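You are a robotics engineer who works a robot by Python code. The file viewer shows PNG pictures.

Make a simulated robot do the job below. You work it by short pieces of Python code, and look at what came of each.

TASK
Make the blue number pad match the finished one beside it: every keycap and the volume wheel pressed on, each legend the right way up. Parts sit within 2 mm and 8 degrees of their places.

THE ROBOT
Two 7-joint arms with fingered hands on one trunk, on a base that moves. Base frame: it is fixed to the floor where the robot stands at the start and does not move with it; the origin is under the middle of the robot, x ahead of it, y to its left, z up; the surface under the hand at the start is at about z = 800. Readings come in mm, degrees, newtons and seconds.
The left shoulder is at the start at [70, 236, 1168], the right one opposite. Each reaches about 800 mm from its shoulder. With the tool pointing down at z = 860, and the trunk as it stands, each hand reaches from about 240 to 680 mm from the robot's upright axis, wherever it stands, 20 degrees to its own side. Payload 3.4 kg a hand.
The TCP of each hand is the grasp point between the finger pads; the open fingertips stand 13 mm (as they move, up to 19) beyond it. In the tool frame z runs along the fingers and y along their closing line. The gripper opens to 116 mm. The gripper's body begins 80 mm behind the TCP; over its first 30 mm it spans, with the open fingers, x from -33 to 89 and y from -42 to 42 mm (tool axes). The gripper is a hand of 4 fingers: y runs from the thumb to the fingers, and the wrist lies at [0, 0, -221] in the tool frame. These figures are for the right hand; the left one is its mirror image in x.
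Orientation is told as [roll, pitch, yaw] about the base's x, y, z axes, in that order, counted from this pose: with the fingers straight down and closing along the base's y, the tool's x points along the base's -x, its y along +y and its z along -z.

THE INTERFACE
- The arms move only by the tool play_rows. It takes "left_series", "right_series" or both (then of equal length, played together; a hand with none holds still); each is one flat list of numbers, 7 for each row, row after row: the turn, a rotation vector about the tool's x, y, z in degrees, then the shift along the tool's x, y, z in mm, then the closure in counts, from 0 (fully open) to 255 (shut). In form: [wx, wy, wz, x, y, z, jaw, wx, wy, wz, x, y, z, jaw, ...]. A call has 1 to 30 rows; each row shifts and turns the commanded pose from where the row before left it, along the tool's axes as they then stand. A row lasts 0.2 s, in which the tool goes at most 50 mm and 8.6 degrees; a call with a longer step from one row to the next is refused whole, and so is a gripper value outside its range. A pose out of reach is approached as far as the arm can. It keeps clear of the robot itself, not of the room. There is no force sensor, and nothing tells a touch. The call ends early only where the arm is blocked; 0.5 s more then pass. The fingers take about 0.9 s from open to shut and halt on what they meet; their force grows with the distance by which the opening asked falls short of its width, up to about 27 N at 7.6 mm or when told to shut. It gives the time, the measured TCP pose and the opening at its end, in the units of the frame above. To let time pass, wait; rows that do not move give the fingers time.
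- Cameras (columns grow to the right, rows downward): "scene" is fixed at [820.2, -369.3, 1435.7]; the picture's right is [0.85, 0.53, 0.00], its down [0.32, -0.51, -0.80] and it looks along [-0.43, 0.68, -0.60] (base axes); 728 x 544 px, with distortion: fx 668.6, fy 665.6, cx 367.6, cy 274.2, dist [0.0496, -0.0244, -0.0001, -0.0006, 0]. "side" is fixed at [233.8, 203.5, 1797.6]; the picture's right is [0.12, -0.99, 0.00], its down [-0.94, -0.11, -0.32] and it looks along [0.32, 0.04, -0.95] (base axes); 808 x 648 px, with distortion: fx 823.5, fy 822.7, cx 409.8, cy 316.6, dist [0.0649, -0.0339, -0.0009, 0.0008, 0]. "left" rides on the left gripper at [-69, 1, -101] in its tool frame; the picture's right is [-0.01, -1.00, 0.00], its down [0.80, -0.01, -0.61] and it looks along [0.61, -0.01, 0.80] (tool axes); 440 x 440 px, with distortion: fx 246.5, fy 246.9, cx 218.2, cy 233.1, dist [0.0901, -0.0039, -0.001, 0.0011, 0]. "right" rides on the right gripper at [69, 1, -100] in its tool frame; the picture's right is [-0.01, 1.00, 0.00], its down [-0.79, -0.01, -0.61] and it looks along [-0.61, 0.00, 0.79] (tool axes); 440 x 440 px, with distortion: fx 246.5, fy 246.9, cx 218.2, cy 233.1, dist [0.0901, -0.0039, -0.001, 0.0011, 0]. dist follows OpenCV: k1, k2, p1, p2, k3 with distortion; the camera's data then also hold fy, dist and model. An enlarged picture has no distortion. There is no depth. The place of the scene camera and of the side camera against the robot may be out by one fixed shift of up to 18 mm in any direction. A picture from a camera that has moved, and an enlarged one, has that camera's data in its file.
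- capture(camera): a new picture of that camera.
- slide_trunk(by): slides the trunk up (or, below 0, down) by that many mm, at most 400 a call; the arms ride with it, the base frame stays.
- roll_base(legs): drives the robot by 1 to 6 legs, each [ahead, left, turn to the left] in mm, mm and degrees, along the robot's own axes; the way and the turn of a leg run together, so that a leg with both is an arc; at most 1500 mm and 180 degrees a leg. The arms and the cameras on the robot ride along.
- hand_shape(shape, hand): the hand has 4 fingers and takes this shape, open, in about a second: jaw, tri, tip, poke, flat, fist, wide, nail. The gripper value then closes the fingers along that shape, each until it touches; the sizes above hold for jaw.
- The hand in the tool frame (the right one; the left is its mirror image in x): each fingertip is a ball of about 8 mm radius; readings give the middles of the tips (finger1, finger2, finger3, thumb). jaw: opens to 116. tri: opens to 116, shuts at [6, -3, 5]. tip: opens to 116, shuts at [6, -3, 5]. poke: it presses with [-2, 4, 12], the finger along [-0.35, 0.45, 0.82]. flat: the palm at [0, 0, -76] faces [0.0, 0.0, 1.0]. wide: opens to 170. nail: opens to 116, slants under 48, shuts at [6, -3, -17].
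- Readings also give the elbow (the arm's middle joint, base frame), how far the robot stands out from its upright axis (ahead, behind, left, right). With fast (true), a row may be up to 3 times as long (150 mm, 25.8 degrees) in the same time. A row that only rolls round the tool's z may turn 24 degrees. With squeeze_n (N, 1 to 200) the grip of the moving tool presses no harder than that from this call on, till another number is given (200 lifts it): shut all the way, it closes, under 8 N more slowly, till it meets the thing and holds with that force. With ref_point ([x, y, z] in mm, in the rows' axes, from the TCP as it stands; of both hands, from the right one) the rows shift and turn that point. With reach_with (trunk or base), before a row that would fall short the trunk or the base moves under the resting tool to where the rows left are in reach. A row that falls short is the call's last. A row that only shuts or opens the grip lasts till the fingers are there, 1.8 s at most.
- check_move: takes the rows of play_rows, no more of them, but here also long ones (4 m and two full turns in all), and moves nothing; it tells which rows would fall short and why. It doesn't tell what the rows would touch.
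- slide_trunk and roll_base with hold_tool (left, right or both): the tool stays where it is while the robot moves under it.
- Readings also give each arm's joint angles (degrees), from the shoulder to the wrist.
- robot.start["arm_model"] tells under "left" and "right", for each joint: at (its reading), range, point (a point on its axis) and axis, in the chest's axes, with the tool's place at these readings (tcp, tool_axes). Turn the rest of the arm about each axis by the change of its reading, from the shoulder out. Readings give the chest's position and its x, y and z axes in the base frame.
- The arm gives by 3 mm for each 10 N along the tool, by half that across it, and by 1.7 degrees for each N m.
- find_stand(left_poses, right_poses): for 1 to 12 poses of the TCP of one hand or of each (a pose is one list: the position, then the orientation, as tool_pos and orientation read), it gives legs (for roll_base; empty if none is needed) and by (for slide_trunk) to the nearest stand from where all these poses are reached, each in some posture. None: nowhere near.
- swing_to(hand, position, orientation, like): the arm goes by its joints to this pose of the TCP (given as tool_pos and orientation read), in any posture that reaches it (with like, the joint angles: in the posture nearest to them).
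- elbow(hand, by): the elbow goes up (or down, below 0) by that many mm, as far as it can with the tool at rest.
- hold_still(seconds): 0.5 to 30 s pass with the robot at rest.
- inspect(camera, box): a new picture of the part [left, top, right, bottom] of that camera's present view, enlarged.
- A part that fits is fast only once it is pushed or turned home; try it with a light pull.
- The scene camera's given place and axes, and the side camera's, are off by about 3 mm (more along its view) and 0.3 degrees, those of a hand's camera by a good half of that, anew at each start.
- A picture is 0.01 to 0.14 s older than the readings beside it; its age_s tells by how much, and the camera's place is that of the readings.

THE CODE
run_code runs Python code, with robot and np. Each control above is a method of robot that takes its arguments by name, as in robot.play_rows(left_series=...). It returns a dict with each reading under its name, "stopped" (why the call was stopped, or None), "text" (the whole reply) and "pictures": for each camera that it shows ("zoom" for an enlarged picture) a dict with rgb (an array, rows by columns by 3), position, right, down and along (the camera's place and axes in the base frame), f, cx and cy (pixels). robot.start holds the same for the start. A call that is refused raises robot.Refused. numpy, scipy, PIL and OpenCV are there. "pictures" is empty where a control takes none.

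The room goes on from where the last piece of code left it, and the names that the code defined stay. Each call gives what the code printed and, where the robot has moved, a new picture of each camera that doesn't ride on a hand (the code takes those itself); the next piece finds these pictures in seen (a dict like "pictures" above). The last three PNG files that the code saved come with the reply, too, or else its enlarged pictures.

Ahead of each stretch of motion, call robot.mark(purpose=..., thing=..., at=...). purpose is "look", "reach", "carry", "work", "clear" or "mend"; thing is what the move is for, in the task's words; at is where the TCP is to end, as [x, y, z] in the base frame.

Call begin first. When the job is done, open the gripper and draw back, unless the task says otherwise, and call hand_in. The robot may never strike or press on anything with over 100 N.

Request:
begin()

```text
The code runs in /workdir/runs/start0.
time_s: 0.0
left_tool_pos: [333.7, 461.2, 1077.7]
left_orientation: [-0.1, 0.0, 0.0]
left_finger_gap: 116.1
left_shape: jaw
left_fingertips: [[-19.0, 66.4, 4.7], [18.8, 66.1, 5.4], [18.7, -65.6, 4.5], [-19.0, -65.8, 5.6]]
left_joint angles: [40.1, 112.0, -27.0, 112.7, -68.7, 96.9, -78.3]
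left_elbow: [32.3, 496.4, 1252.6]
right_tool_pos: [466.0, 26.2, 1039.4]
right_orientation: [0.0, 0.1, 0.0]
right_finger_gap: 116.1
right_shape: jaw
right_fingertips: [[18.5, 65.9, 5.0], [-18.1, 65.8, 4.6], [-18.4, -66.1, 5.1], [18.9, -66.0, 5.4]]
right_joint angles: [98.3, 9.0, -83.7, 79.5, -83.3, 98.8, 161.4]
right_elbow: [340.0, -248.6, 1213.1]
trunk travel left (down, up): [-675.0, 265.0]
robot x, y, heading: [-1.3, -3.1, -0.3]
stands out: [511.0, 263.0, 562.0, 312.0]
chest position: [2.9, 3.7, 1168.2]
chest axes: [[1.0, 0.0, -0.0022], [0.0, 1.0, -0.0017], [0.0022, 0.0017, 1.0]]
at 0 s; pictures: scene, side
```

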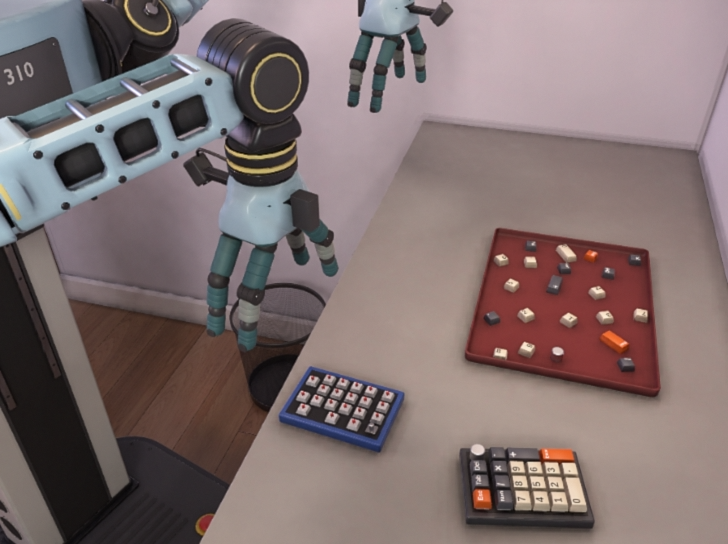

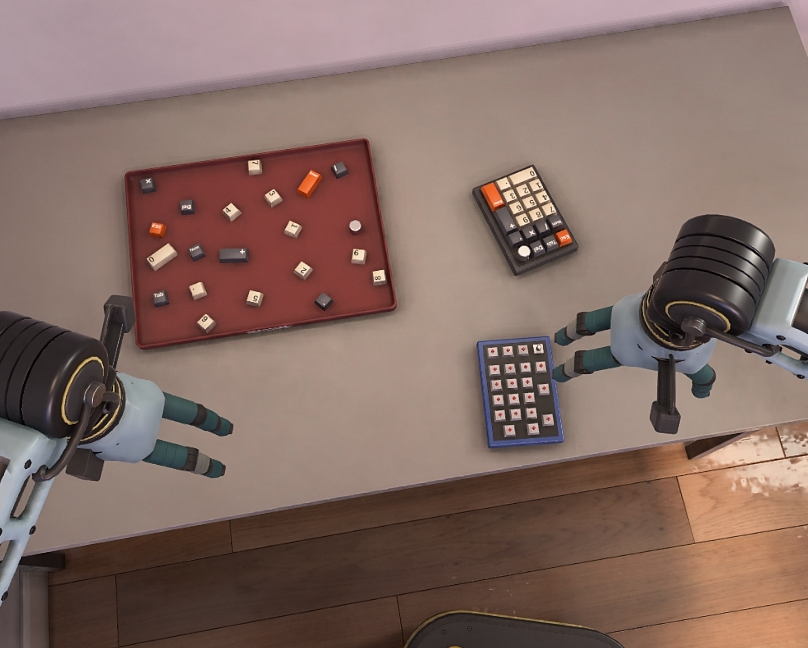

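```python
import os, json
from PIL import Image
print(robot.start.keys())
print(robot.start['pictures']['side'].keys())
def zoom(cam, box, name):
    r = robot.inspect(camera=cam, box=box)
    p = r['pictures']['zoom']
    Image.fromarray(p['rgb']).save(name)
    return p
Z={}
Z['ref']=zoom('side',[460,155,590,285],'a_ref.png')
Z['blue']=zoom('side',[455,325,585,455],'a_blue.png')
Z['tray']=zoom('side',[115,110,405,370],'a_tray.png')
for k,p in Z.items(): print(k,{a:(b if a!='rgb' else b.shape) for a,b in p.items()})
print(robot.start['arm_model'])
```

```text
dict_keys(['stopped', 'text', 'time_s', 'left_tool_pos', 'left_orientation', 'left_finger_gap', 'left_shape', 'left_fingertips', 'left_joint angles', 'left_elbow', 'right_tool_pos', 'right_orientation', 'right_finger_gap', 'right_shape', 'right_fingertips', 'right_joint angles', 'right_elbow', 'trunk travel left (down, up)', 'robot x, y, heading', 'stands out', 'chest position', 'chest axes', 'pictures', 'arm_model'])
dict_keys(['position', 'right', 'down', 'along', 'f', 'cx', 'cy', 'fy', 'dist', 'model', 'age_s', 'rgb'])
ref {'position': array([ 233.8,  203.5, 1797.6]), 'right': array([ 0.1172, -0.9931,  0.    ]), 'down': array([-0.9403, -0.111 , -0.3217]), 'along': array([ 0.3195,  0.0377, -0.9468]), 'f': 4108.6, 'cx': -168.8, 'cy': 804.5, 'age_s': 0.045, 'rgb': (648, 808, 3)}
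blue {'position': array([ 233.8,  203.5, 1797.6]), 'right': array([ 0.1172, -0.9931,  0.    ]), 'down': array([-0.9403, -0.111 , -0.3217]), 'along': array([ 0.3195,  0.0377, -0.9468]), 'f': 4106.1, 'cx': -143.9, 'cy': -42.2, 'age_s': 0.045, 'rgb': (648, 808, 3)}
tray {'position': array([ 233.8,  203.5, 1797.6]), 'right': array([ 0.1172, -0.9931,  0.    ]), 'down': array([-0.9403, -0.111 , -0.3217]), 'along': array([ 0.3195,  0.0377, -0.9468]), 'f': 2056.2, 'cx': 775.5, 'cy': 514.0, 'age_s': 0.045, 'rgb': (648, 808, 3)}
{'left': {'at': [40.07, 111.96, -27.01, 112.67, -68.71, 96.91, -78.32], 'range': [[-66.0, 170.0], [-23.0, 147.0], [-147.0, 147.0], [2.0, 144.0], [-164.0, 164.0], [-115.0, 115.0], [-172.0, 172.0]], 'point': [[67.4, 167.2, 0.5], [67.4, 234.1, 0.6], [47.6, 310.2, 24.2], [28.7, 492.5, 86.4], [127.2, 499.4, 108.8], [327.8, 458.0, 134.3], [328.0, 458.1, 79.3]], 'axis': [[0.0, -1.0, -0.0017], [0.7638, -0.0011, 0.6455], [0.2414, -0.927, -0.2872], [0.1864, 0.3347, -0.9237], [-0.9718, 0.2009, -0.1233], [0.2021, 0.9794, 0.0025], [-0.0035, -0.0019, 1.0]], 'slides': [False, False, False, False, False, False, False], 'tcp': [328.6, 458.4, -87.1], 'tool_axes': [[-1.0, -0.0003, -0.0035], [-0.0003, 1.0, 0.0019], [0.0035, 0.0019, -1.0]]}, 'right': {'at': [98.3, 9.02, -83.75, 79.46, -83.28, 98.81, 161.41], 'range': [[-66.0, 170.0], [-23.0, 147.0], [-147.0, 147.0], [2.0, 144.0], [-164.0, 164.0], [-115.0, 115.0], [-172.0, 172.0]], 'point': [[67.4, -171.1, 0.0], [67.4, -238.0, -0.2], [147.6, -250.9, 11.7], [338.6, -252.8, 43.2], [395.9, -171.5, 61.7], [460.9, 21.7, 94.0], [461.0, 21.9, 39.0]], 'axis': [[0.0, -1.0, -0.0017], [0.1466, 0.0017, -0.9892], [0.977, -0.157, 0.1445], [-0.1626, -0.1092, 0.9806], [0.3145, 0.9363, 0.1565], [-0.9478, 0.3188, -0.0024], [0.0034, 0.0024, -1.0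]], 'slides': [False, False, False, False, False, False, False], 'tcp': [461.6, 22.3, -127.4], 'tool_axes': [[-1.0, -0.0001, -0.0034], [-0.0001, 1.0, 0.0024], [0.0034, 0.0024, -1.0]]}}
at 0 s; pictures: a_ref.png, a_blue.png, a_tray.png
```

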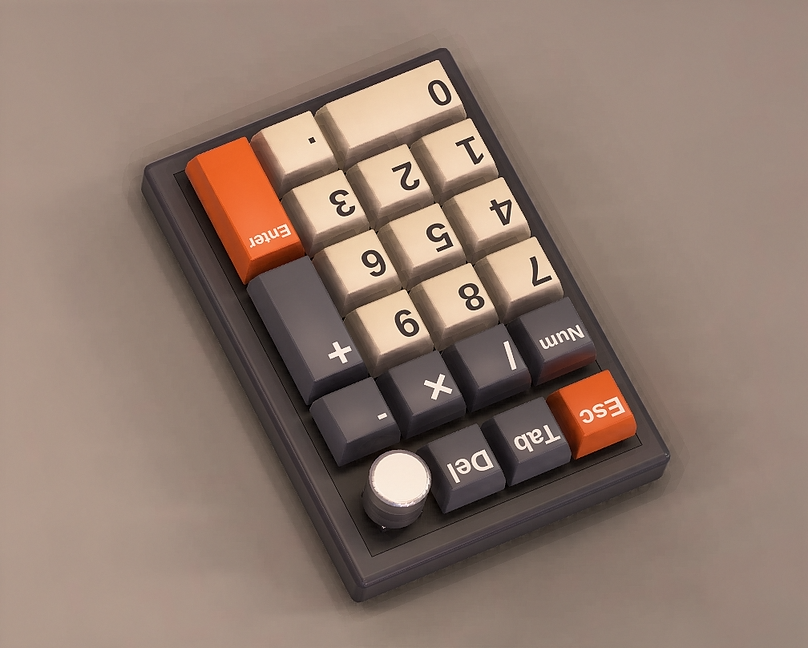

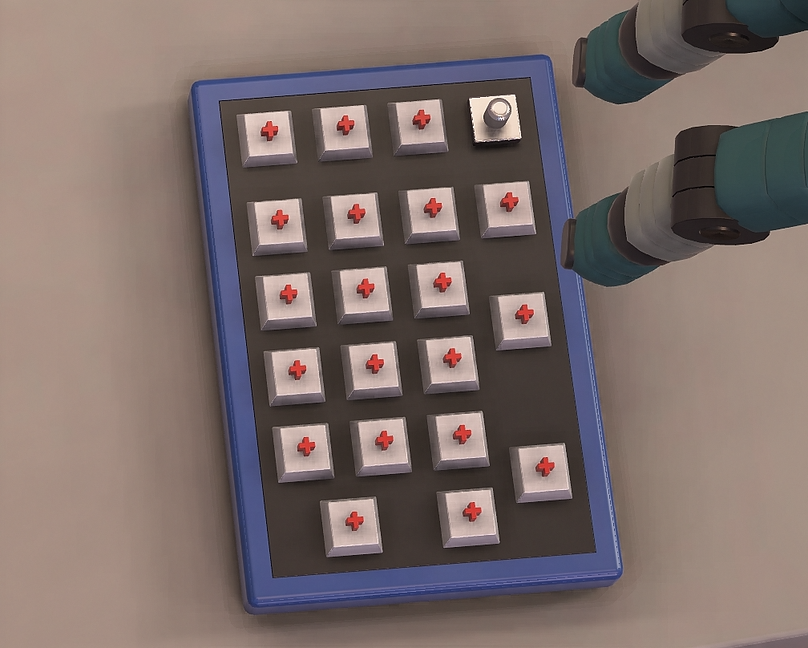

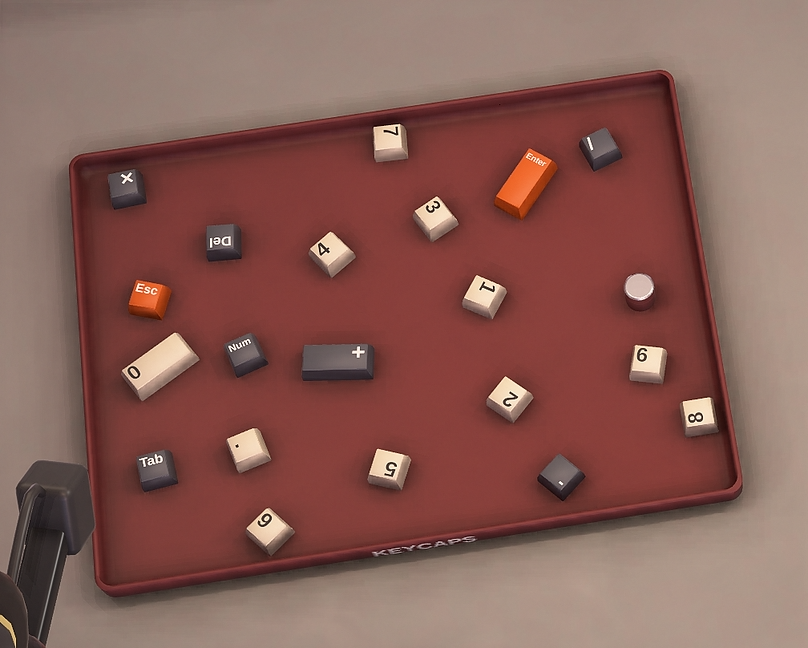

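```python
Z['s_ref']=zoom('scene',[455,425,600,535],'a_ref.png')
Z['s_blue']=zoom('scene',[272,355,412,460],'a_blue.png')
Z['s_tray']=zoom('scene',[455,220,675,400],'a_tray.png')
for k,p in Z.items(): print(k,{a:(b if a!='rgb' else b.shape) for a,b in p.items()})
print(robot.start['text'])
```

```text
ref {'position': array([ 233.8,  203.5, 1797.6]), 'right': array([ 0.1172, -0.9931,  0.    ]), 'down': array([-0.9403, -0.111 , -0.3217]), 'along': array([ 0.3195,  0.0377, -0.9468]), 'f': 4108.6, 'cx': -168.8, 'cy': 804.5, 'age_s': 0.045, 'rgb': (648, 808, 3)}
blue {'position': array([ 233.8,  203.5, 1797.6]), 'right': array([ 0.1172, -0.9931,  0.    ]), 'down': array([-0.9403, -0.111 , -0.3217]), 'along': array([ 0.3195,  0.0377, -0.9468]), 'f': 4106.1, 'cx': -143.9, 'cy': -42.2, 'age_s': 0.045, 'rgb': (648, 808, 3)}
tray {'position': array([ 233.8,  203.5, 1797.6]), 'right': array([ 0.1172, -0.9931,  0.    ]), 'down': array([-0.9403, -0.111 , -0.3217]), 'along': array([ 0.3195,  0.0377, -0.9468]), 'f': 2056.2, 'cx': 775.5, 'cy': 514.0, 'age_s': 0.045, 'rgb': (648, 808, 3)}
s_ref {'position': array([ 820.2, -369.3, 1435.7]), 'right': array([0.8467, 0.5321, 0.    ]), 'down': array([ 0.3188, -0.5073, -0.8006]), 'along': array([-0.426 ,  0.6779, -0.5991]), 'f': 3309.7, 'cx': -422.1, 'cy': -744.8, 'age_s': 0.031, 'rgb': (543, 728, 3)}
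s_blue {'position': array([ 820.2, -369.3, 1435.7]), 'right': array([0.8467, 0.5321, 0.    ]), 'down': array([ 0.3188, -0.5073, -0.8006]), 'along': array([-0.426 ,  0.6779, -0.5991]), 'f': 3457.4, 'cx': 496.1, 'cy': -418.9, 'age_s': 0.031, 'rgb': (543, 728, 3)}
s_tray {'position': array([ 820.2, -369.3, 1435.7]), 'right': array([0.8467, 0.5321, 0.    ]), 'down': array([ 0.3188, -0.5073, -0.8006]), 'along': array([-0.426 ,  0.6779, -0.5991]), 'f': 2011.0, 'cx': -225.7, 'cy': 163.6, 'age_s': 0.031, 'rgb': (543, 728, 3)}
time_s: 0.0
left_tool_pos: [333.7, 461.2, 1077.7]
left_orientation: [-0.1, 0.0, 0.0]
left_finger_gap: 116.1
left_shape: jaw
left_fingertips: [[-19.0, 66.4, 4.7], [18.8, 66.1, 5.4], [18.7, -65.6, 4.5], [-19.0, -65.8, 5.6]]
left_joint angles: [40.1, 112.0, -27.0, 112.7, -68.7, 96.9, -78.3]
left_elbow: [32.3, 496.4, 1252.6]
right_tool_pos: [466.0, 26.2, 1039.4]
right_orientation: [0.0, 0.1, 0.0]
right_finger_gap: 116.1
right_shape: jaw
right_fingertips: [[18.5, 65.9, 5.0], [-18.1, 65.8, 4.6], [-18.4, -66.1, 5.1], [18.9, -66.0, 5.4]]
right_joint angles: [98.3, 9.0, -83.7, 79.5, -83.3, 98.8, 161.4]
right_elbow: [340.0, -248.6, 1213.1]
trunk travel left (down, up): [-675.0, 265.0]
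robot x, y, heading: [-1.3, -3.1, -0.3]
stands out: [511.0, 263.0, 562.0, 312.0]
chest position: [2.9, 3.7, 1168.2]
chest axes: [[1.0, 0.0, -0.0022], [0.0, 1.0, -0.0017], [0.0022, 0.0017, 1.0]]
at 0 s; pictures: a_ref.png, a_blue.png, a_tray.png
```

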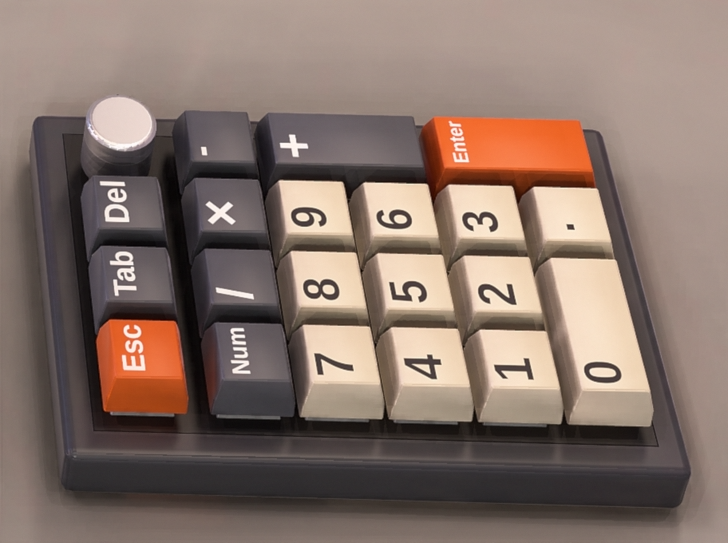

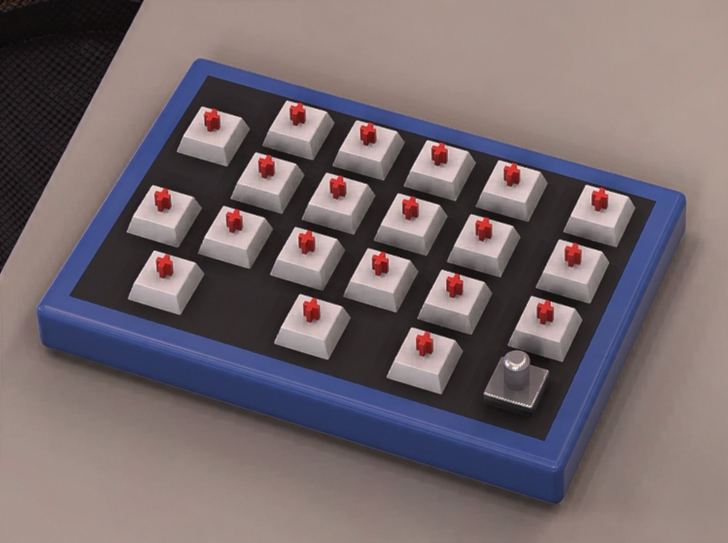

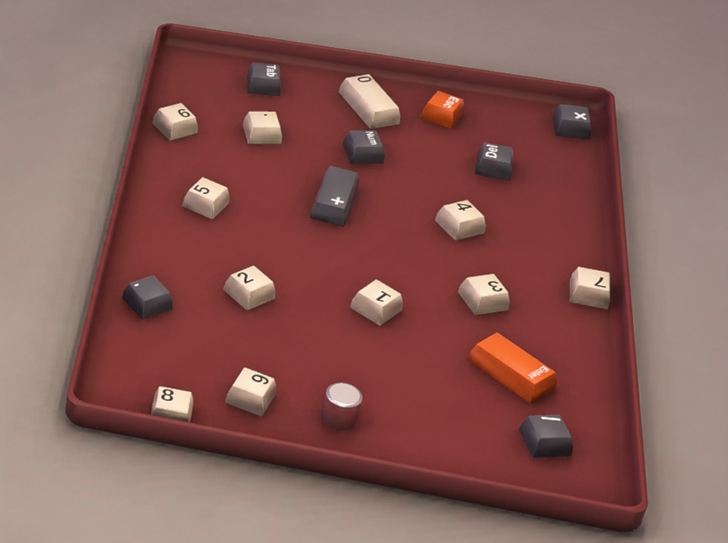

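```python
import cv2
def cap(cam,name=None):
    r=robot.capture(camera=cam); p=r['pictures'][cam]
    if name: Image.fromarray(p['rgb']).resize((p['rgb'].shape[1]*2,p['rgb'].shape[0]*2),Image.LANCZOS).save(name)
    return p
R0=cap('right','a_r.png'); L0=cap('left','a_l.png')
print({a:b for a,b in R0.items() if a!='rgb'})
def ray(p,uv):
    u,v=uv
    if 'dist' in p and p['dist'] is not None:
        K=np.array([[p['f'],0,p['cx']],[0,p.get('fy',p['f']),p['cy']],[0,0,1.]])
        x,y=cv2.undistortPoints(np.array([[[u,v]]],float),K,np.array(p['dist'],float))[0,0]
    else:
        x,y=(u-p['cx'])/p['f'],(v-p['cy'])/p['f']
    d=np.array(p['along'])+x*np.array(p['right'])+y*np.array(p['down'])
    return np.array(p['position'],float),d/np.linalg.norm(d)
def onz(p,uv,z):
    o,d=ray(p,uv); return o+d*(z-o[2])/d[2]
def tri(*obs):
    A=np.zeros((3,3));b=np.zeros(3);rs=[]
    for p,uv in obs:
        o,d=ray(p,uv);M=np.eye(3)-np.outer(d,d);A+=M;b+=M@o;rs.append((o,M))
    X=np.linalg.solve(A,b)
    return X,[round(float(np.linalg.norm(M@(X-o))),2) for o,M in rs]
def proj(p,X):
    X=np.atleast_2d(X)-np.array(p['position'])
    x=X@np.array(p['right']);y=X@np.array(p['down']);z=X@np.array(p['along'])
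    x=x/z;y=y/z
    if 'dist' in p and p['dist'] is not None:
        k1,k2,p1,p2,k3=p['dist'];r2=x*x+y*y;c=1+k1*r2+k2*r2*r2+k3*r2**3
        x,y=x*c+2*p1*x*y+p2*(r2+2*x*x),y*c+p1*(r2+2*y*y)+2*p2*x*y
    return np.stack([x*p['f']+p['cx'],y*p.get('fy',p['f'])+p['cy']],1)
np.set_printoptions(precision=2,suppress=True,linewidth=160)
for n,a,b in [('Esc',(269,130),(599,194)),('Del',(421,119),(545,306)),('0',(354,520),(211,115)),('Enter',(545,466),(164,260)),('shaft',(499,107),(516,359))]:
    print(n,tri((Z['blue'],a),(Z['s_blue'],b)))
for n,a,b in [('knob',(639,287),(343,394)),('+',(358,352),(337,201)),('x',(126,178),(580,116)),('8',(695,417),(167,395)),('.',(237,446),(265,116))]:
    print(n,tri((Z['tray'],a),(Z['s_tray'],b)))
for n,a,b in [('knob',(400,478),(121,122)),('+',(340,352),(293,146)),('.',(312,140),(571,227))]:
    print(n,tri((Z['ref'],a),(Z['s_ref'],b)))
```

```text
{'position': array([ 398.3,   26.2, 1138.3]), 'right': array([ 0.0079,  1.    , -0.0013]), 'down': array([ 0.7952, -0.0055,  0.6064]), 'along': array([ 0.6064, -0.0058, -0.7951]), 'f': 246.5, 'cx': 218.2, 'cy': 233.1, 'fy': 246.9, 'dist': array([ 0.0901, -0.0039, -0.001 ,  0.0011,  0.    ]), 'model': 'radial', 'age_s': 0.017}
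Esc (array([532.23, 135.34, 816.18]), [0.2, 0.2])
Del (array([539.59,  98.08, 816.31]), [0.34, 0.34])
0 (array([437.11, 106.77, 816.15]), [0.38, 0.38])
Enter (array([455.72,  61.98, 816.44]), [0.5, 0.5])
shaft (array([543.78,  79.14, 819.22]), [0.01, 0.01])
knob (array([684.27, 329.09, 809.44]), [0.12, 0.12])
+ (array([632.09, 470.71, 804.8 ]), [0.14, 0.14])
x (array([717.81, 613.67, 804.51]), [0.34, 0.34])
8 (array([616.16, 290.48, 805.52]), [0.25, 0.25])
. (array([573.19, 523.35, 804.06]), [0.13, 0.13])
knob (array([666.72, 107.53, 825.87]), [0.03, 0.03])
+ (array([701.92, 125.19, 822.21]), [0.22, 0.22])
. (array([762.71, 137.38, 822.1 ]), [0.18, 0.18])
at 0 s; pictures: a_r.png, a_l.png
```

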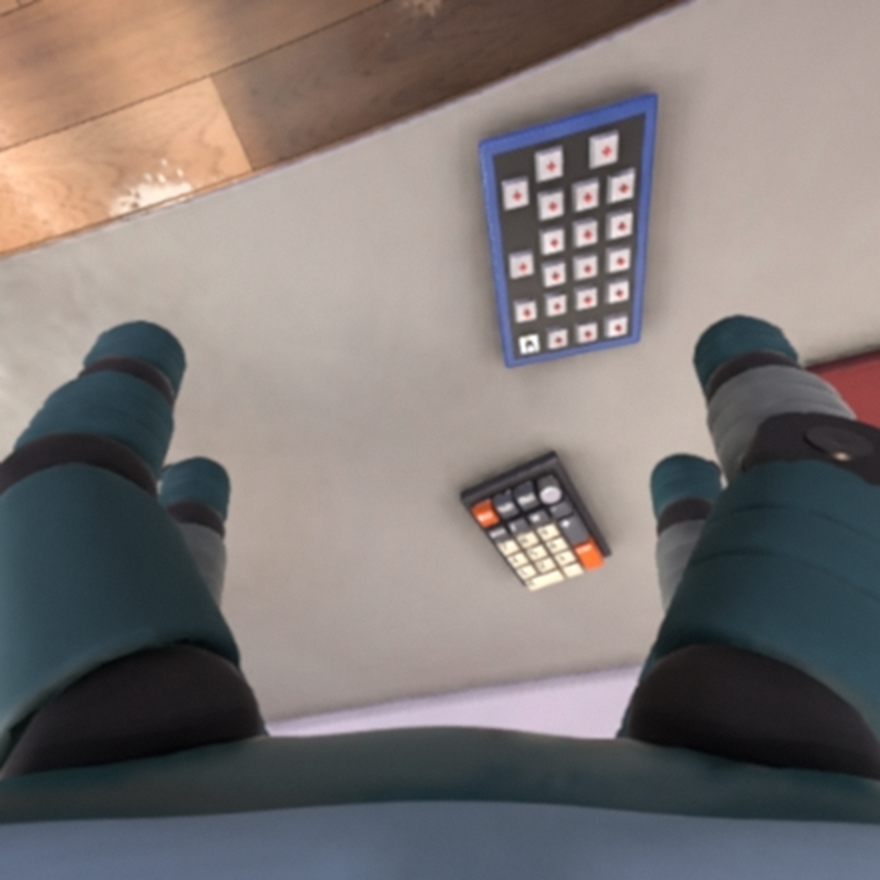

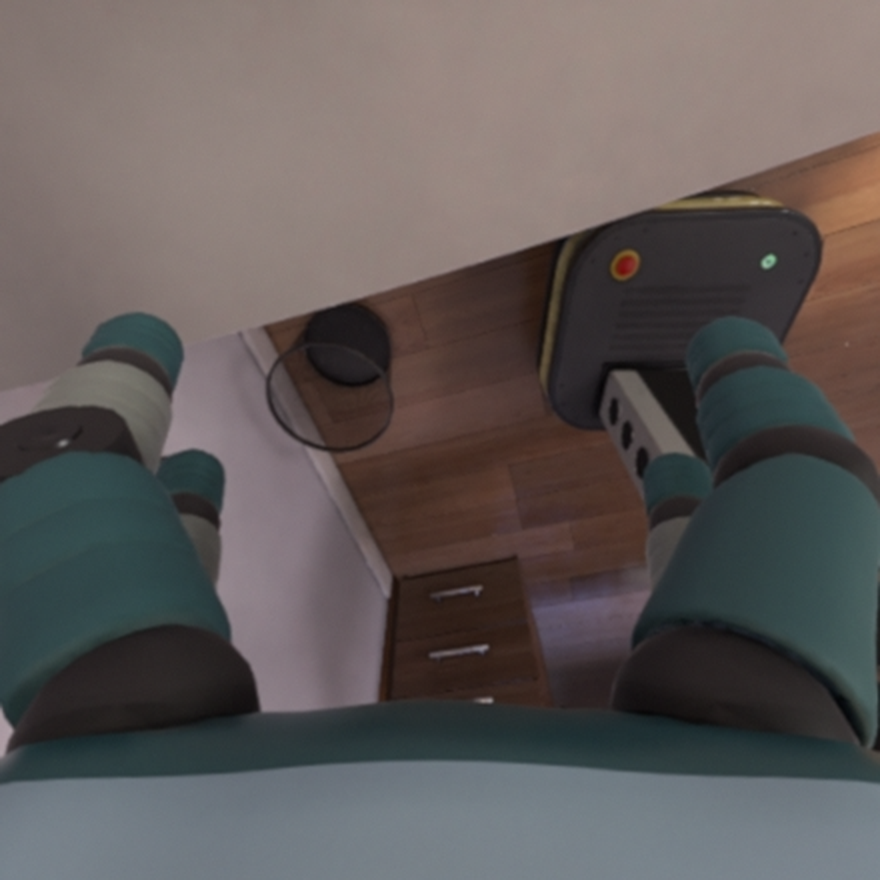

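```python
Z['f1']=zoom('scene',[195,270,315,360],'a_1.png')
Z['f2']=zoom('scene',[335,45,435,120],'a_2.png')
Z['f3']=zoom('side',[135,385,255,485],'a_3.png')
```

```text
at 0 s; pictures: a_1.png, a_2.png, a_3.png
```

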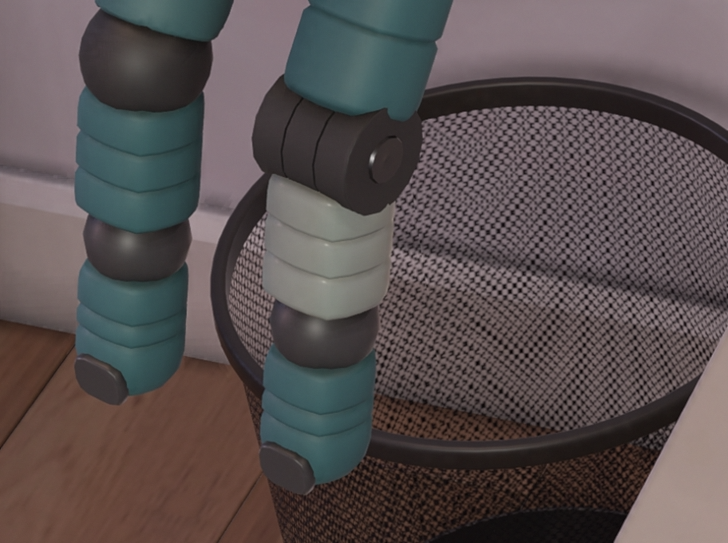

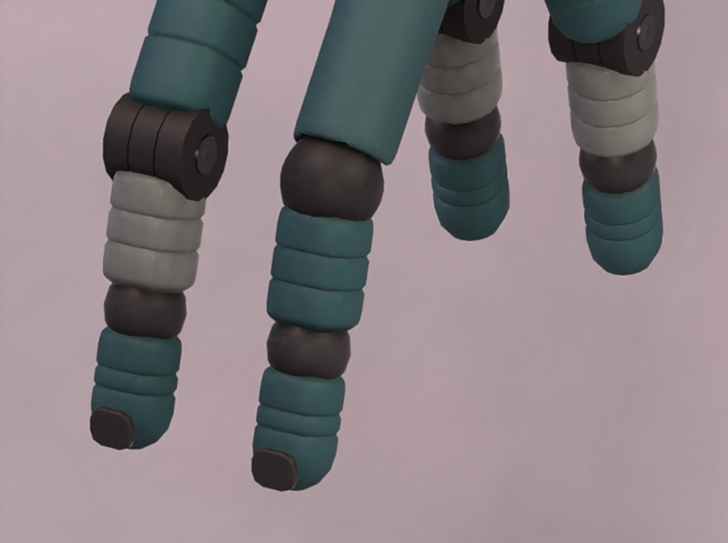

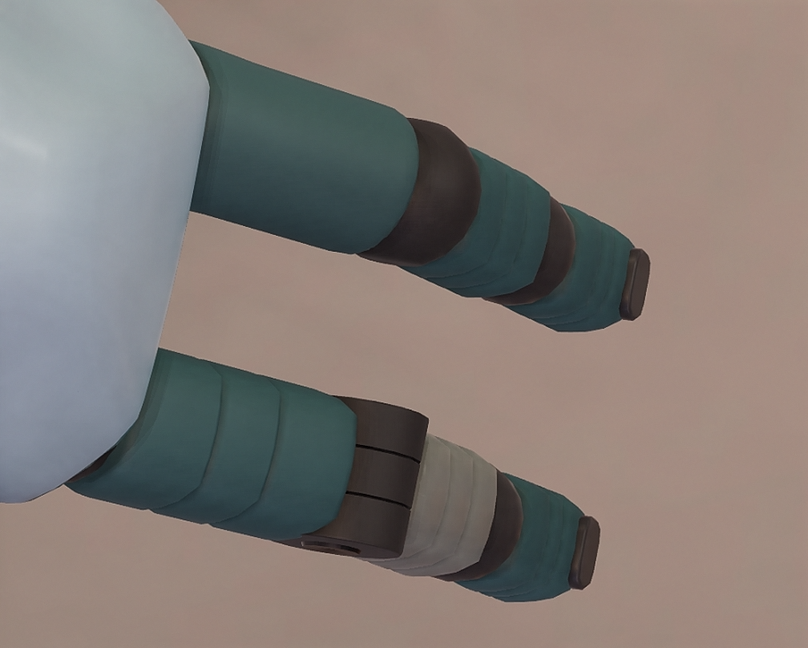

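```python
Z['r_blue']=zoom('right',[215,40,365,190],'a_1.png')
print({a:b for a,b in Z['r_blue'].items() if a!='rgb'},Z['r_blue']['rgb'].shape)
from scipy import ndimage as ndi
def redblobs(p,mina=8):
    im=p['rgb'].astype(float);r,g,b=im[...,0],im[...,1],im[...,2]
    m=(r>1.6*g)&(r>1.5*b)&(r>70)
    l,n=ndi.label(m);out=[]
    for i in range(1,n+1):
        ys,xs=np.nonzero(l==i)
        if len(xs)>=mina: out.append((xs.mean(),ys.mean(),len(xs)))
    return np.array(out)
for k in ['blue','s_blue','r_blue']:
    print(k);print(redblobs(Z[k]))
```

```text
{'position': array([ 398.3,   26.2, 1138.3]), 'right': array([ 0.01,  1.  , -0.  ]), 'down': array([ 0.8 , -0.01,  0.61]), 'along': array([ 0.61, -0.01, -0.8 ]), 'f': 747.5, 'cx': 9.5, 'cy': 561.1, 'age_s': 0.017} (440, 440, 3)
blue
[[421.01 118.89 201.  ]
 [345.13 124.46 201.  ]
 [269.15 130.31 206.  ]
 [508.78 201.43 217.  ]
 [432.58 207.28 212.  ]
 [356.13 213.07 203.  ]
 [279.38 219.   205.  ]
 [442.2  281.89 208.  ]
 [365.14 287.89 205.  ]
 [288.13 293.8  204.  ]
 [524.28 313.53 217.  ]
 [451.91 357.34 211.  ]
 [374.45 363.25 213.  ]
 [296.88 369.43 207.  ]
 [461.67 434.   212.  ]
 [383.75 439.9  202.  ]
 [305.95 445.91 202.  ]
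 [544.76 466.23 216.  ]
 [471.72 511.21 214.  ]
 [354.26 520.48 211.  ]]
s_blue
[[297.23 113.45 270.  ]
 [211.77 119.64 280.  ]
 [367.74 133.32 281.  ]
 [439.25 153.57 280.  ]
 [266.13 165.98 283.  ]
 [511.53 174.05 292.  ]
 [337.57 186.68 289.  ]
 [162.31 199.3  290.  ]
 [599.51 198.85 292.  ]
 [409.94 207.47 283.  ]
 [233.78 220.35 289.  ]
 [483.48 228.61 295.  ]
 [306.52 241.62 297.  ]
 [572.62 254.34 304.  ]
 [379.77 263.19 301.  ]
 [164.24 265.7  305.  ]
 [454.33 285.09 307.  ]
 [311.31 309.67 315.  ]
 [544.8  311.62 310.  ]
 [424.07 343.52 324.  ]]
r_blue
[[256.51 104.55  94.  ]
 [177.05 122.97  86.  ]
 [282.47 156.43  94.  ]
 [128.11 162.89  76.  ]
 [231.07 167.73  83.  ]
 [180.5  179.    76.  ]
 [281.75 209.86  80.  ]
 [232.23 220.49  75.  ]
 [183.65 230.79  68.  ]
 [280.85 259.31  72.  ]
 [138.03 265.05  64.  ]
 [233.47 269.14  66.  ]
 [186.56 278.76  63.  ]
 [280.45 305.38  65.  ]
 [234.48 314.44  64.  ]
 [189.12 323.32  56.  ]
 [144.62 332.18  55.  ]
 [279.61 356.16  61.  ]
 [235.71 364.69  55.  ]
 [192.26 372.8   54.  ]]
at 0 s; pictures: a_1.png
```

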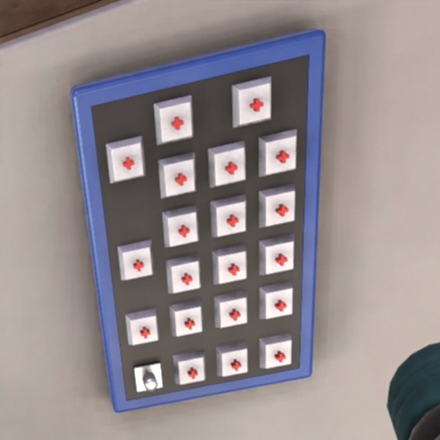

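```python
from scipy.optimize import least_squares
from scipy.spatial.transform import Rotation as Rot
np.set_printoptions(precision=3,suppress=True,linewidth=160)
bs=redblobs(Z['blue'])[:,:2]; bc=redblobs(Z['s_blue'])[:,:2]; br=redblobs(Z['r_blue'])[:,:2]
names=['Del','Tab','Esc','-','x','/','Num','9','8','7','+','6','5','4','3','2','1','Enter','.','0']
P={}
for n,uv in zip(names,bs):
    X=onz(Z['blue'],uv,814.5)
    j=np.argmin(np.linalg.norm(bc-proj(Z['s_blue'],X),axis=1))
    X,res=tri((Z['blue'],uv),(Z['s_blue'],bc[j]));P[n]=X
    print(n,X,res)
ud=P['-']-P['Num'];vd=P['Num']-P['1']
print(np.linalg.norm(ud)/3,np.linalg.norm(vd)/3,np.degrees(np.arctan2(vd[1],vd[0])),np.degrees(np.arctan2(ud[1],ud[0])),np.linalg.norm(P['Esc']-P['Num']))
U=19.05
LAY={'Esc':(0,5.25),'Tab':(1,5.25),'Del':(2,5.25),'knob':(3,5.25),'Num':(0,4),'/':(1,4),'x':(2,4),'-':(3,4),'7':(0,3),'8':(1,3),'9':(2,3),'+':(3,2.5),'4':(0,2),'5':(1,2),'6':(2,2),'1':(0,1),'2':(1,1),'3':(2,1),'Enter':(3,.5),'0':(.5,0),'.':(2,0)}
def padpt(pose,n,dz=0,U=19.05):
    x,y,z,a=pose; a=np.radians(a); u,v=(LAY[n] if isinstance(n,str) else n)
    u=(u-1.5)*U;v=(v-2.5)*U
    return np.array([x+v*np.cos(a)+u*np.sin(a),y+v*np.sin(a)-u*np.cos(a),z+dz])
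f=lambda q:np.concatenate([padpt(q,n)-P[n] for n in names])
s=least_squares(f,[490,100,814,11]);print(s.x,np.abs(s.fun).max());padF=s.x
for n in names: print(n,padpt(padF,n)-P[n])
# right camera alone
def fitpad(p,blobs,q0,nms=names,it=3,fixz=None):
    q=np.array(q0,float)
    for _ in range(it):
        uv=proj(p,np.array([padpt(q,n) for n in nms]))
        D=np.linalg.norm(uv[:,None]-blobs[None],axis=2);j=D.argmin(1)
        g=lambda q:(proj(p,np.array([padpt(q if fixz is None else [q[0],q[1],fixz,q[3]],n) for n in nms]))-blobs[j]).ravel()
        s=least_squares(g,q,loss='soft_l1');q=s.x
    return q,np.abs(s.fun).max()
print(proj(Z['r_blue'],P['Esc']),proj(Z['r_blue'],P['0']))
for k,b in [('blue',bs),('s_blue',bc)]: print(k,fitpad(Z[k],b,padF))
```

```text
Del [539.918  97.811 814.884] [0.16, 0.16]
Tab [536.253 116.483 814.855] [0.15, 0.15]
Esc [532.542 135.179 814.826] [0.17, 0.17]
- [521.233  74.697 814.884] [0.23, 0.23]
x [517.548  93.353 814.862] [0.25, 0.25]
/ [513.858 112.038 814.842] [0.25, 0.25]
Num [510.128 130.762 814.762] [0.24, 0.24]
9 [498.871  89.651 814.869] [0.29, 0.29]
8 [495.149 108.362 814.8  ] [0.28, 0.28]
7 [491.458 127.064 814.77 ] [0.3, 0.3]
+ [493.276  69.106 814.925] [0.34, 0.34]
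6 [480.237  85.974 814.853] [0.35, 0.35]
5 [476.526 104.653 814.811] [0.31, 0.31]
4 [472.778 123.371 814.79 ] [0.32, 0.32]
3 [461.512  82.284 814.801] [0.38, 0.38]
2 [457.835 100.986 814.799] [0.37, 0.37]
1 [454.134 119.642 814.811] [0.37, 0.37]
Enter [455.953  61.743 814.848] [0.42, 0.42]
. [442.882  78.579 814.834] [0.43, 0.43]
0 [437.321 106.596 814.771] [0.44, 0.44]
19.0514110203978 19.029263415726643 11.232519765620992 -78.79591321922864 22.845648383274632
[487.552  97.136 814.83   11.249] 0.8735333857688374
Del [ 0.874  0.202 -0.054]
Tab [ 0.822  0.214 -0.025]
Esc [0.817 0.202 0.004]
- [-0.081 -0.013 -0.054]
x [-0.112  0.015 -0.032]
/ [-0.138  0.014 -0.012]
Num [-0.124 -0.026  0.068]
9 [-0.119  0.001 -0.04 ]
8 [-0.113 -0.026  0.03 ]
7 [-0.138 -0.044  0.06 ]
+ [-0.15   0.004 -0.095]
6 [-0.17  -0.038 -0.023]
5 [-0.174 -0.033  0.019]
4 [-0.143 -0.066  0.04 ]
3 [-0.129 -0.064  0.029]
2 [-0.167 -0.082  0.031]
1 [-0.182 -0.053  0.019]
Enter [-0.195 -0.065 -0.018]
. [-0.182 -0.075 -0.005]
0 [-0.195 -0.066  0.059]
[[253.812 362.032]] [[225.74  119.688]]
blue (array([487.769,  96.796, 813.32 ,  11.267]), np.float64(2.934742486503154))
s_blue (array([485.777, 100.276, 810.942,  11.215]), np.float64(3.328122942609639))
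at 0 s; pictures: none, as the robot has not moved
```

```python
for n in ['Esc','Tab','Del','knob']: LAY[n]=(LAY[n][0],5.2)
s=least_squares(f,[490,100,814,11]);print(s.x,np.abs(s.fun).max());padF=s.x
for k,b in [('blue',bs),('s_blue',bc)]: print(k,fitpad(Z[k],b,padF))
X1=onz(Z['r_blue'],br[17],820);print(X1-P['Esc'])
padR,e=fitpad(Z['r_blue'],br,padF+np.r_[X1-P['Esc'],0]);print(padR,e,padR-padF)
# table edge and others
side=robot.start['pictures']['side']
for uv in [(0,558),(400,490),(800,421),(0,119),(788,7)]: print(onz(side,uv,793))
for uv in [(140,345),(395,308),(368,140),(126,174)]: print('tray',onz(side,uv,805))
print(tri((Z['blue'],(615,578)),(Z['s_blue'],(40,308))),tri((Z['blue'],(549,58)),(Z['s_blue'],(560,466))))
print(tri((Z['blue'],(595,552)),(Z['s_blue'],(69,295))),tri((Z['blue'],(531,77)),(Z['s_blue'],(544,440))))
print(tri((Z['blue'],(572,498)),(Z['s_blue'],(181,316))))
```

```text
[487.69   97.165 814.83   11.212] 0.09548313422885712
blue (array([487.192,  97.078, 815.807,  11.269]), np.float64(0.19171358432600982))
s_blue (array([486.835,  98.875, 812.787,  11.158]), np.float64(0.2607649777793313))
[-4.767  9.182  5.174]
[482.226 105.711 821.77   11.184] 0.22148222012287988 [-5.464  8.546  6.94  -0.028]
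[224.412 679.057 793.   ]
[352.989 229.427 793.   ]
[ 494.701 -244.455  793.   ]
[792.303 838.705 793.   ]
[1106.094 -243.482  793.   ]
tray [491.791 573.851 805.   ]
tray [578.074 263.163 805.   ]
tray [815.68  329.804 805.   ]
tray [724.693 644.639 805.   ]
(array([432.903,  41.887, 805.073]), [0.76, 0.76]) (array([562.627,  66.384, 807.001]), [0.74, 0.74])
(array([437.974,  47.291, 807.591]), [0.48, 0.48]) (array([556.413,  70.419, 807.948]), [0.29, 0.29])
(array([456.408,  56.593, 800.76 ]), [6.36, 6.36])
at 0 s; pictures: none, as the robot has not moved
```

```python
SH=np.array([-5.5,8.5,7.0])
T0={'x':(126,187),'Del':(223,241),'Esc':(149,297),'0':(160,364),'Num':(245,353),'+':(338,359),'Tab':(156,468),'.':(248,448),'6or9a':(269,529),'5':(389,468),'4':(331,252),'7':(390,140),'3':(435,216),'1':(484,295),'2':(509,397),'-':(560,475),'Enter':(526,181),'/':(601,146),'knob':(639,288),'6or9b':(648,362),'8':(699,415)}
scene=robot.start['pictures']['scene']
TZ={}
def zoom_at(cam,base,X,w,h):
    u,v=proj(base,X)[0]
    return robot.inspect(camera=cam,box=[int(round(u-w/2)),int(round(v-h/2)),int(round(u+w/2)),int(round(v+h/2))])['pictures']['zoom']
def crop(p,X,r,scale=1):
    u,v=proj(p,X)[0];u0,v0=int(round(u-r)),int(round(v-r))
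    im=Image.fromarray(p['rgb']).crop((u0,v0,u0+2*r,v0+2*r))
    return im.resize((2*r*scale,2*r*scale),Image.BICUBIC),u0,v0
TX={}
for n,uv in T0.items():
    X=onz(Z['tray'],uv,803);TX[n]=X
    TZ[n]=(zoom_at('side',side,X,100,80),zoom_at('scene',scene,X,92,68))
from PIL import ImageDraw
def sheet(ims,cols,name):
    w,h=ims[0].size;rows=(len(ims)+cols-1)//cols
    S=Image.new('RGB',(w*cols,h*rows))
    for i,im in enumerate(ims): S.paste(im,((i%cols)*w,(i//cols)*h))
    S.save(name)
for c in (0,1):
    ims=[]
    for n in T0:
        im,_,_=crop(TZ[n][c],TX[n],130);ImageDraw.Draw(im).text((4,4),n,fill='yellow');ims.append(im)
    sheet(ims,6,f'a_{c}.png')
print(TZ['x'][0]['f'],TZ['x'][1]['f'])
```

```text
6679.1 5344.3
at 0 s; pictures: a_0.png, a_1.png
```

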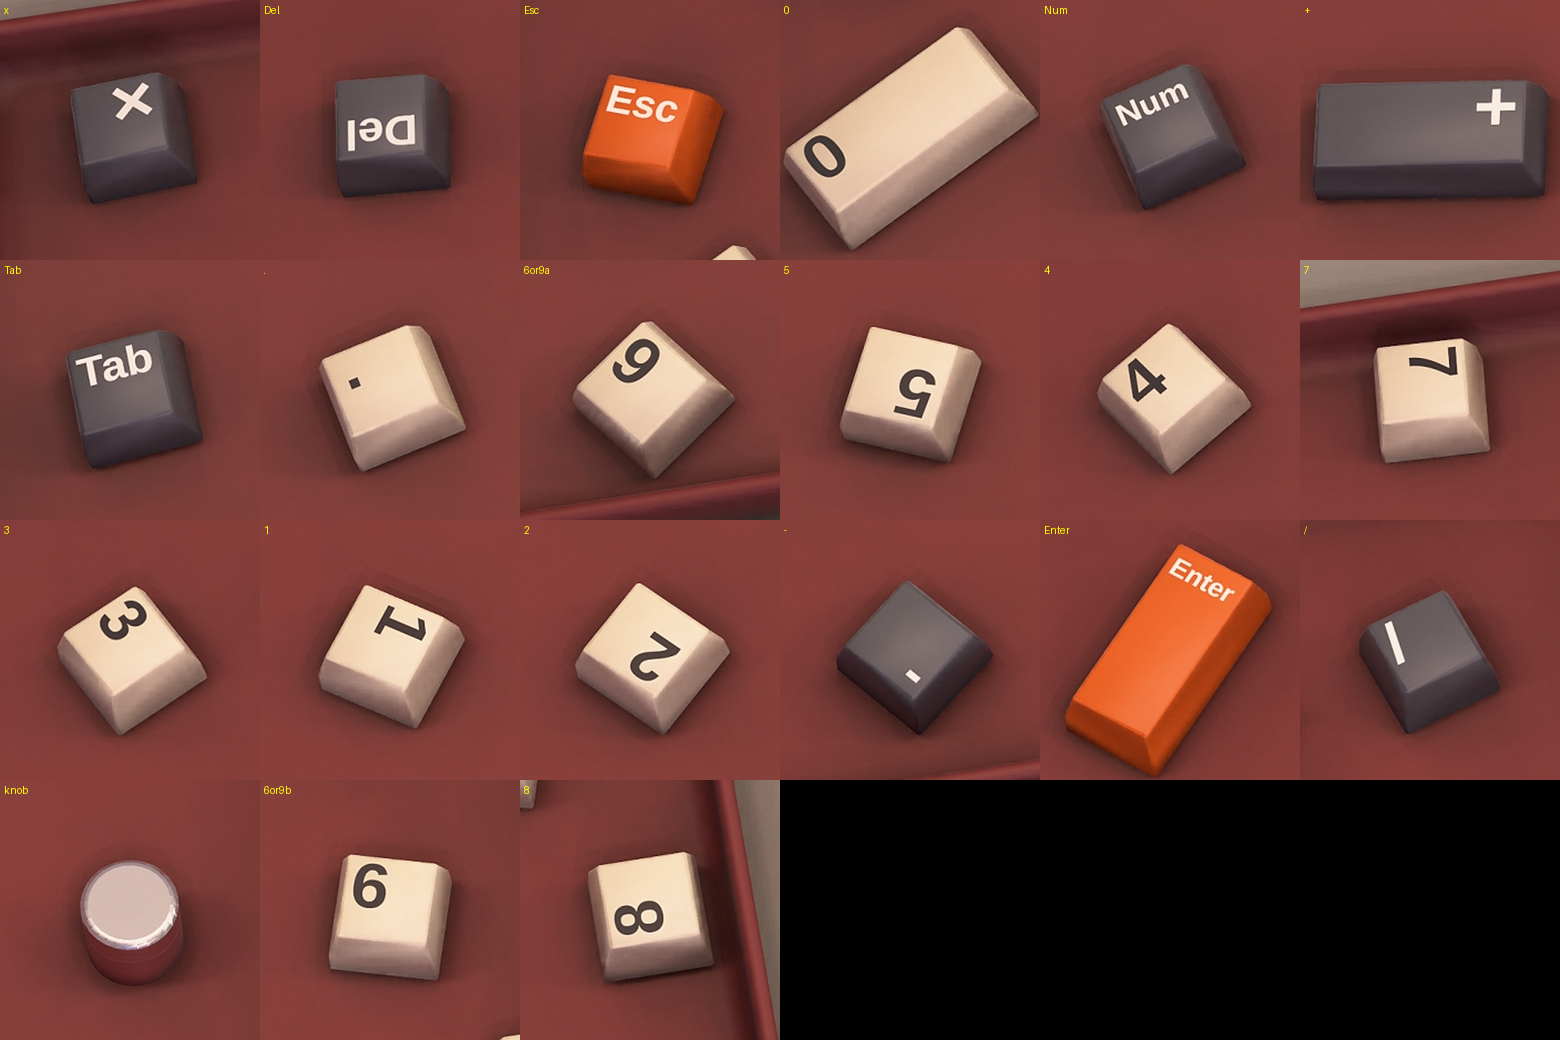

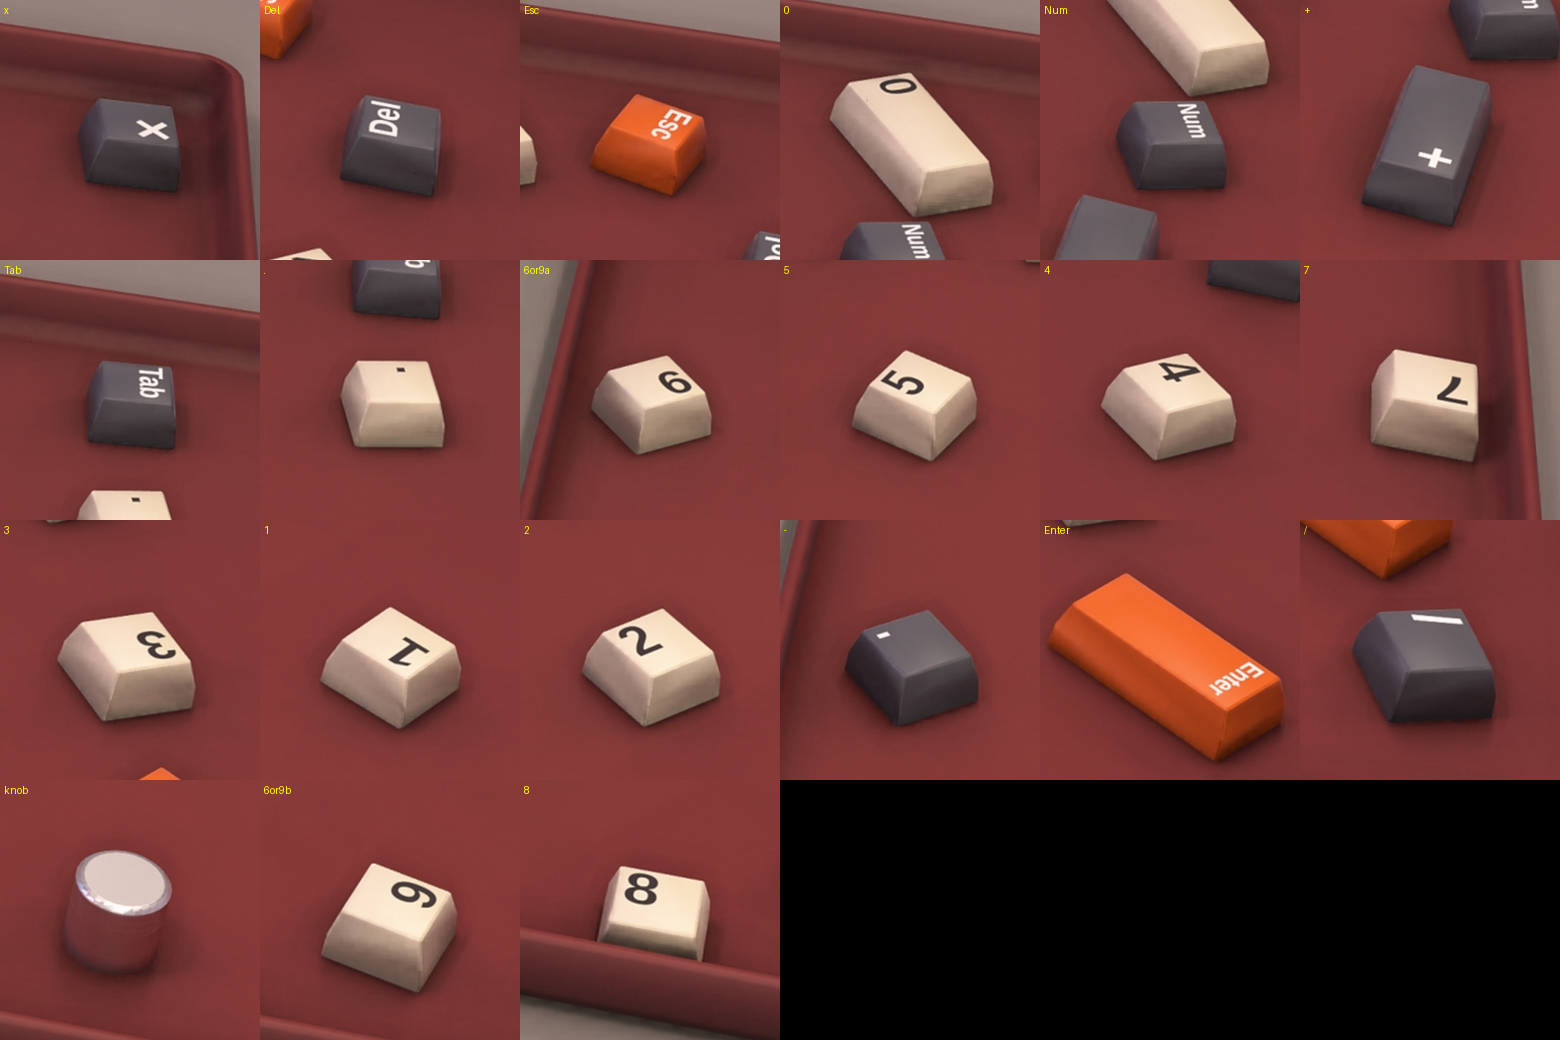

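```python
from scipy.spatial import ConvexHull
SZ={n:(1,1) for n in LAY}; SZ['0']=(2,1);SZ['+']=(1,2);SZ['Enter']=(1,2)
def capverts(n,x,y,z,a,wb=18.0,wt=13.5,h=9.0):
    su,sv=SZ.get(n,(1,1));a=np.radians(a)
    V=np.array([np.cos(a),np.sin(a),0]);Uv=np.array([np.sin(a),-np.cos(a),0]);out=[]
    for w,zz in ((wb,z),(wt,z+h)):
        for i,j in ((-1,1),(1,1),(1,-1),(-1,-1)):
            out.append(np.array([x,y,zz])+Uv*i*(w+(su-1)*U)/2+V*j*(w+(sv-1)*U)/2)
    return np.array(out)
def hulldist(uv,pts):
    H=ConvexHull(uv);E=H.equations
    return (pts@E[:,:2].T+E[:,2]).max(1)
def traymask(p,X,n):
    im=cv2.GaussianBlur(p['rgb'],(0,0),0.8).astype(float);r,g,b=im[...,0],im[...,1]+1,im[...,2]+1
    if n in('Esc','Enter'): m=(r/b>3.0)
    else: m=(r/g<1.65)
    m=ndi.binary_opening(m,iterations=1)
    m=ndi.binary_fill_holes(ndi.binary_closing(m,iterations=2))
    l,k=ndi.label(m);u,v=proj(p,X)[0];i=l[int(v),int(u)]
    m=(l==i)
    c=max(cv2.findContours(m.astype(np.uint8),cv2.RETR_EXTERNAL,cv2.CHAIN_APPROX_NONE)[0],key=len)[:,0].astype(float)
    return c
# image direction of 'up' of legend in the side view (deg, 0= up in picture, + counterclockwise)
UP={'x':-80,'Del':183,'Esc':-12,'0':37,'Num':25,'+':-90,'Tab':13,'.':22,'6or9a':-45,'5':167,'4':42,'7':-85,'3':-55,'1':-115,'2':145,'-':140,'Enter':-32,'/':27,'6or9b':-5,'8':100}
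CT={n:[traymask(TZ[n][c],TX[n],n) for c in (0,1)] for n in UP}
FIT={}
for n in UP:
    cams=(0,) if n=='8' else (0,1)
    def g(q):
        return np.concatenate([hulldist(proj(TZ[n][c],capverts(n,*q)),CT[n][c])+0.5 for c in cams]+[[ (q[2]-795.5)*(5 if n=='8' else .01),(q[4]-18)*.5,(q[5]-13.5)*.5,(q[6]-9)*.5]])
    s=least_squares(g,[TX[n][0],TX[n][1],795.5,UP[n]+6.7,18,13.5,9],loss='soft_l1')
    FIT[n]=s.x;print(n,s.x,np.sqrt(np.mean(s.fun**2)).round(2))
```

```text
x [714.607 614.807 794.481 -70.232  17.865  15.264  10.049] 1.05
Del [689.387 556.321 794.579 192.198  17.927  15.152   9.741] 0.65
Esc [651.661 588.576 793.983  -4.419  17.482  17.45    7.44 ] 6.04
0 [615.761 575.732 791.936  46.153  18.268  13.682  11.883] 32.39
Num [626.206 530.491 794.456  33.789  16.172  15.319  45.096] 19.71
+ [627.861 482.069 794.789 -82.202  17.679  15.715   9.493] 0.71
Tab [557.632 564.554 794.389  22.501  18.263  14.994   9.748] 0.7
. [574.138 519.606 794.48   31.348  18.355  14.628  10.108] 0.64
6or9a [531.793 499.654 794.666 -34.695  18.228  14.832  10.005] 0.62
5 [572.238 444.981 794.741 173.241  18.017  15.02    9.936] 0.68
4 [689.471 496.882 795.19   51.073  18.572  15.039   9.593] 1.25
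7 [758.984 478.116 794.793 -75.821  18.501  14.888   9.809] 1.24
3 [716.591 445.202 795.304 -46.454  18.538  14.997   9.614] 1.23
1 [ 674.12   411.796  794.602 -107.761   17.68    15.585    9.734] 0.88
2 [617.955 389.148 794.875 151.544  18.046  15.199   9.778] 0.67
- [578.789 355.407 795.345 146.565  17.343  14.647  10.103] 2.36
Enter [742.869 400.249 794.174 -23.231  17.356  16.341   9.722] 1.09
/ [768.422 362.631 795.155  34.99   17.531  15.479   9.549] 1.23
6or9b [645.88  319.903 795.182   0.231  18.191  15.331   9.533] 0.98
8 [619.547 289.31  795.5   106.575  18.017  15.784   8.603] 0.47
at 0 s; pictures: none, as the robot has not moved
```

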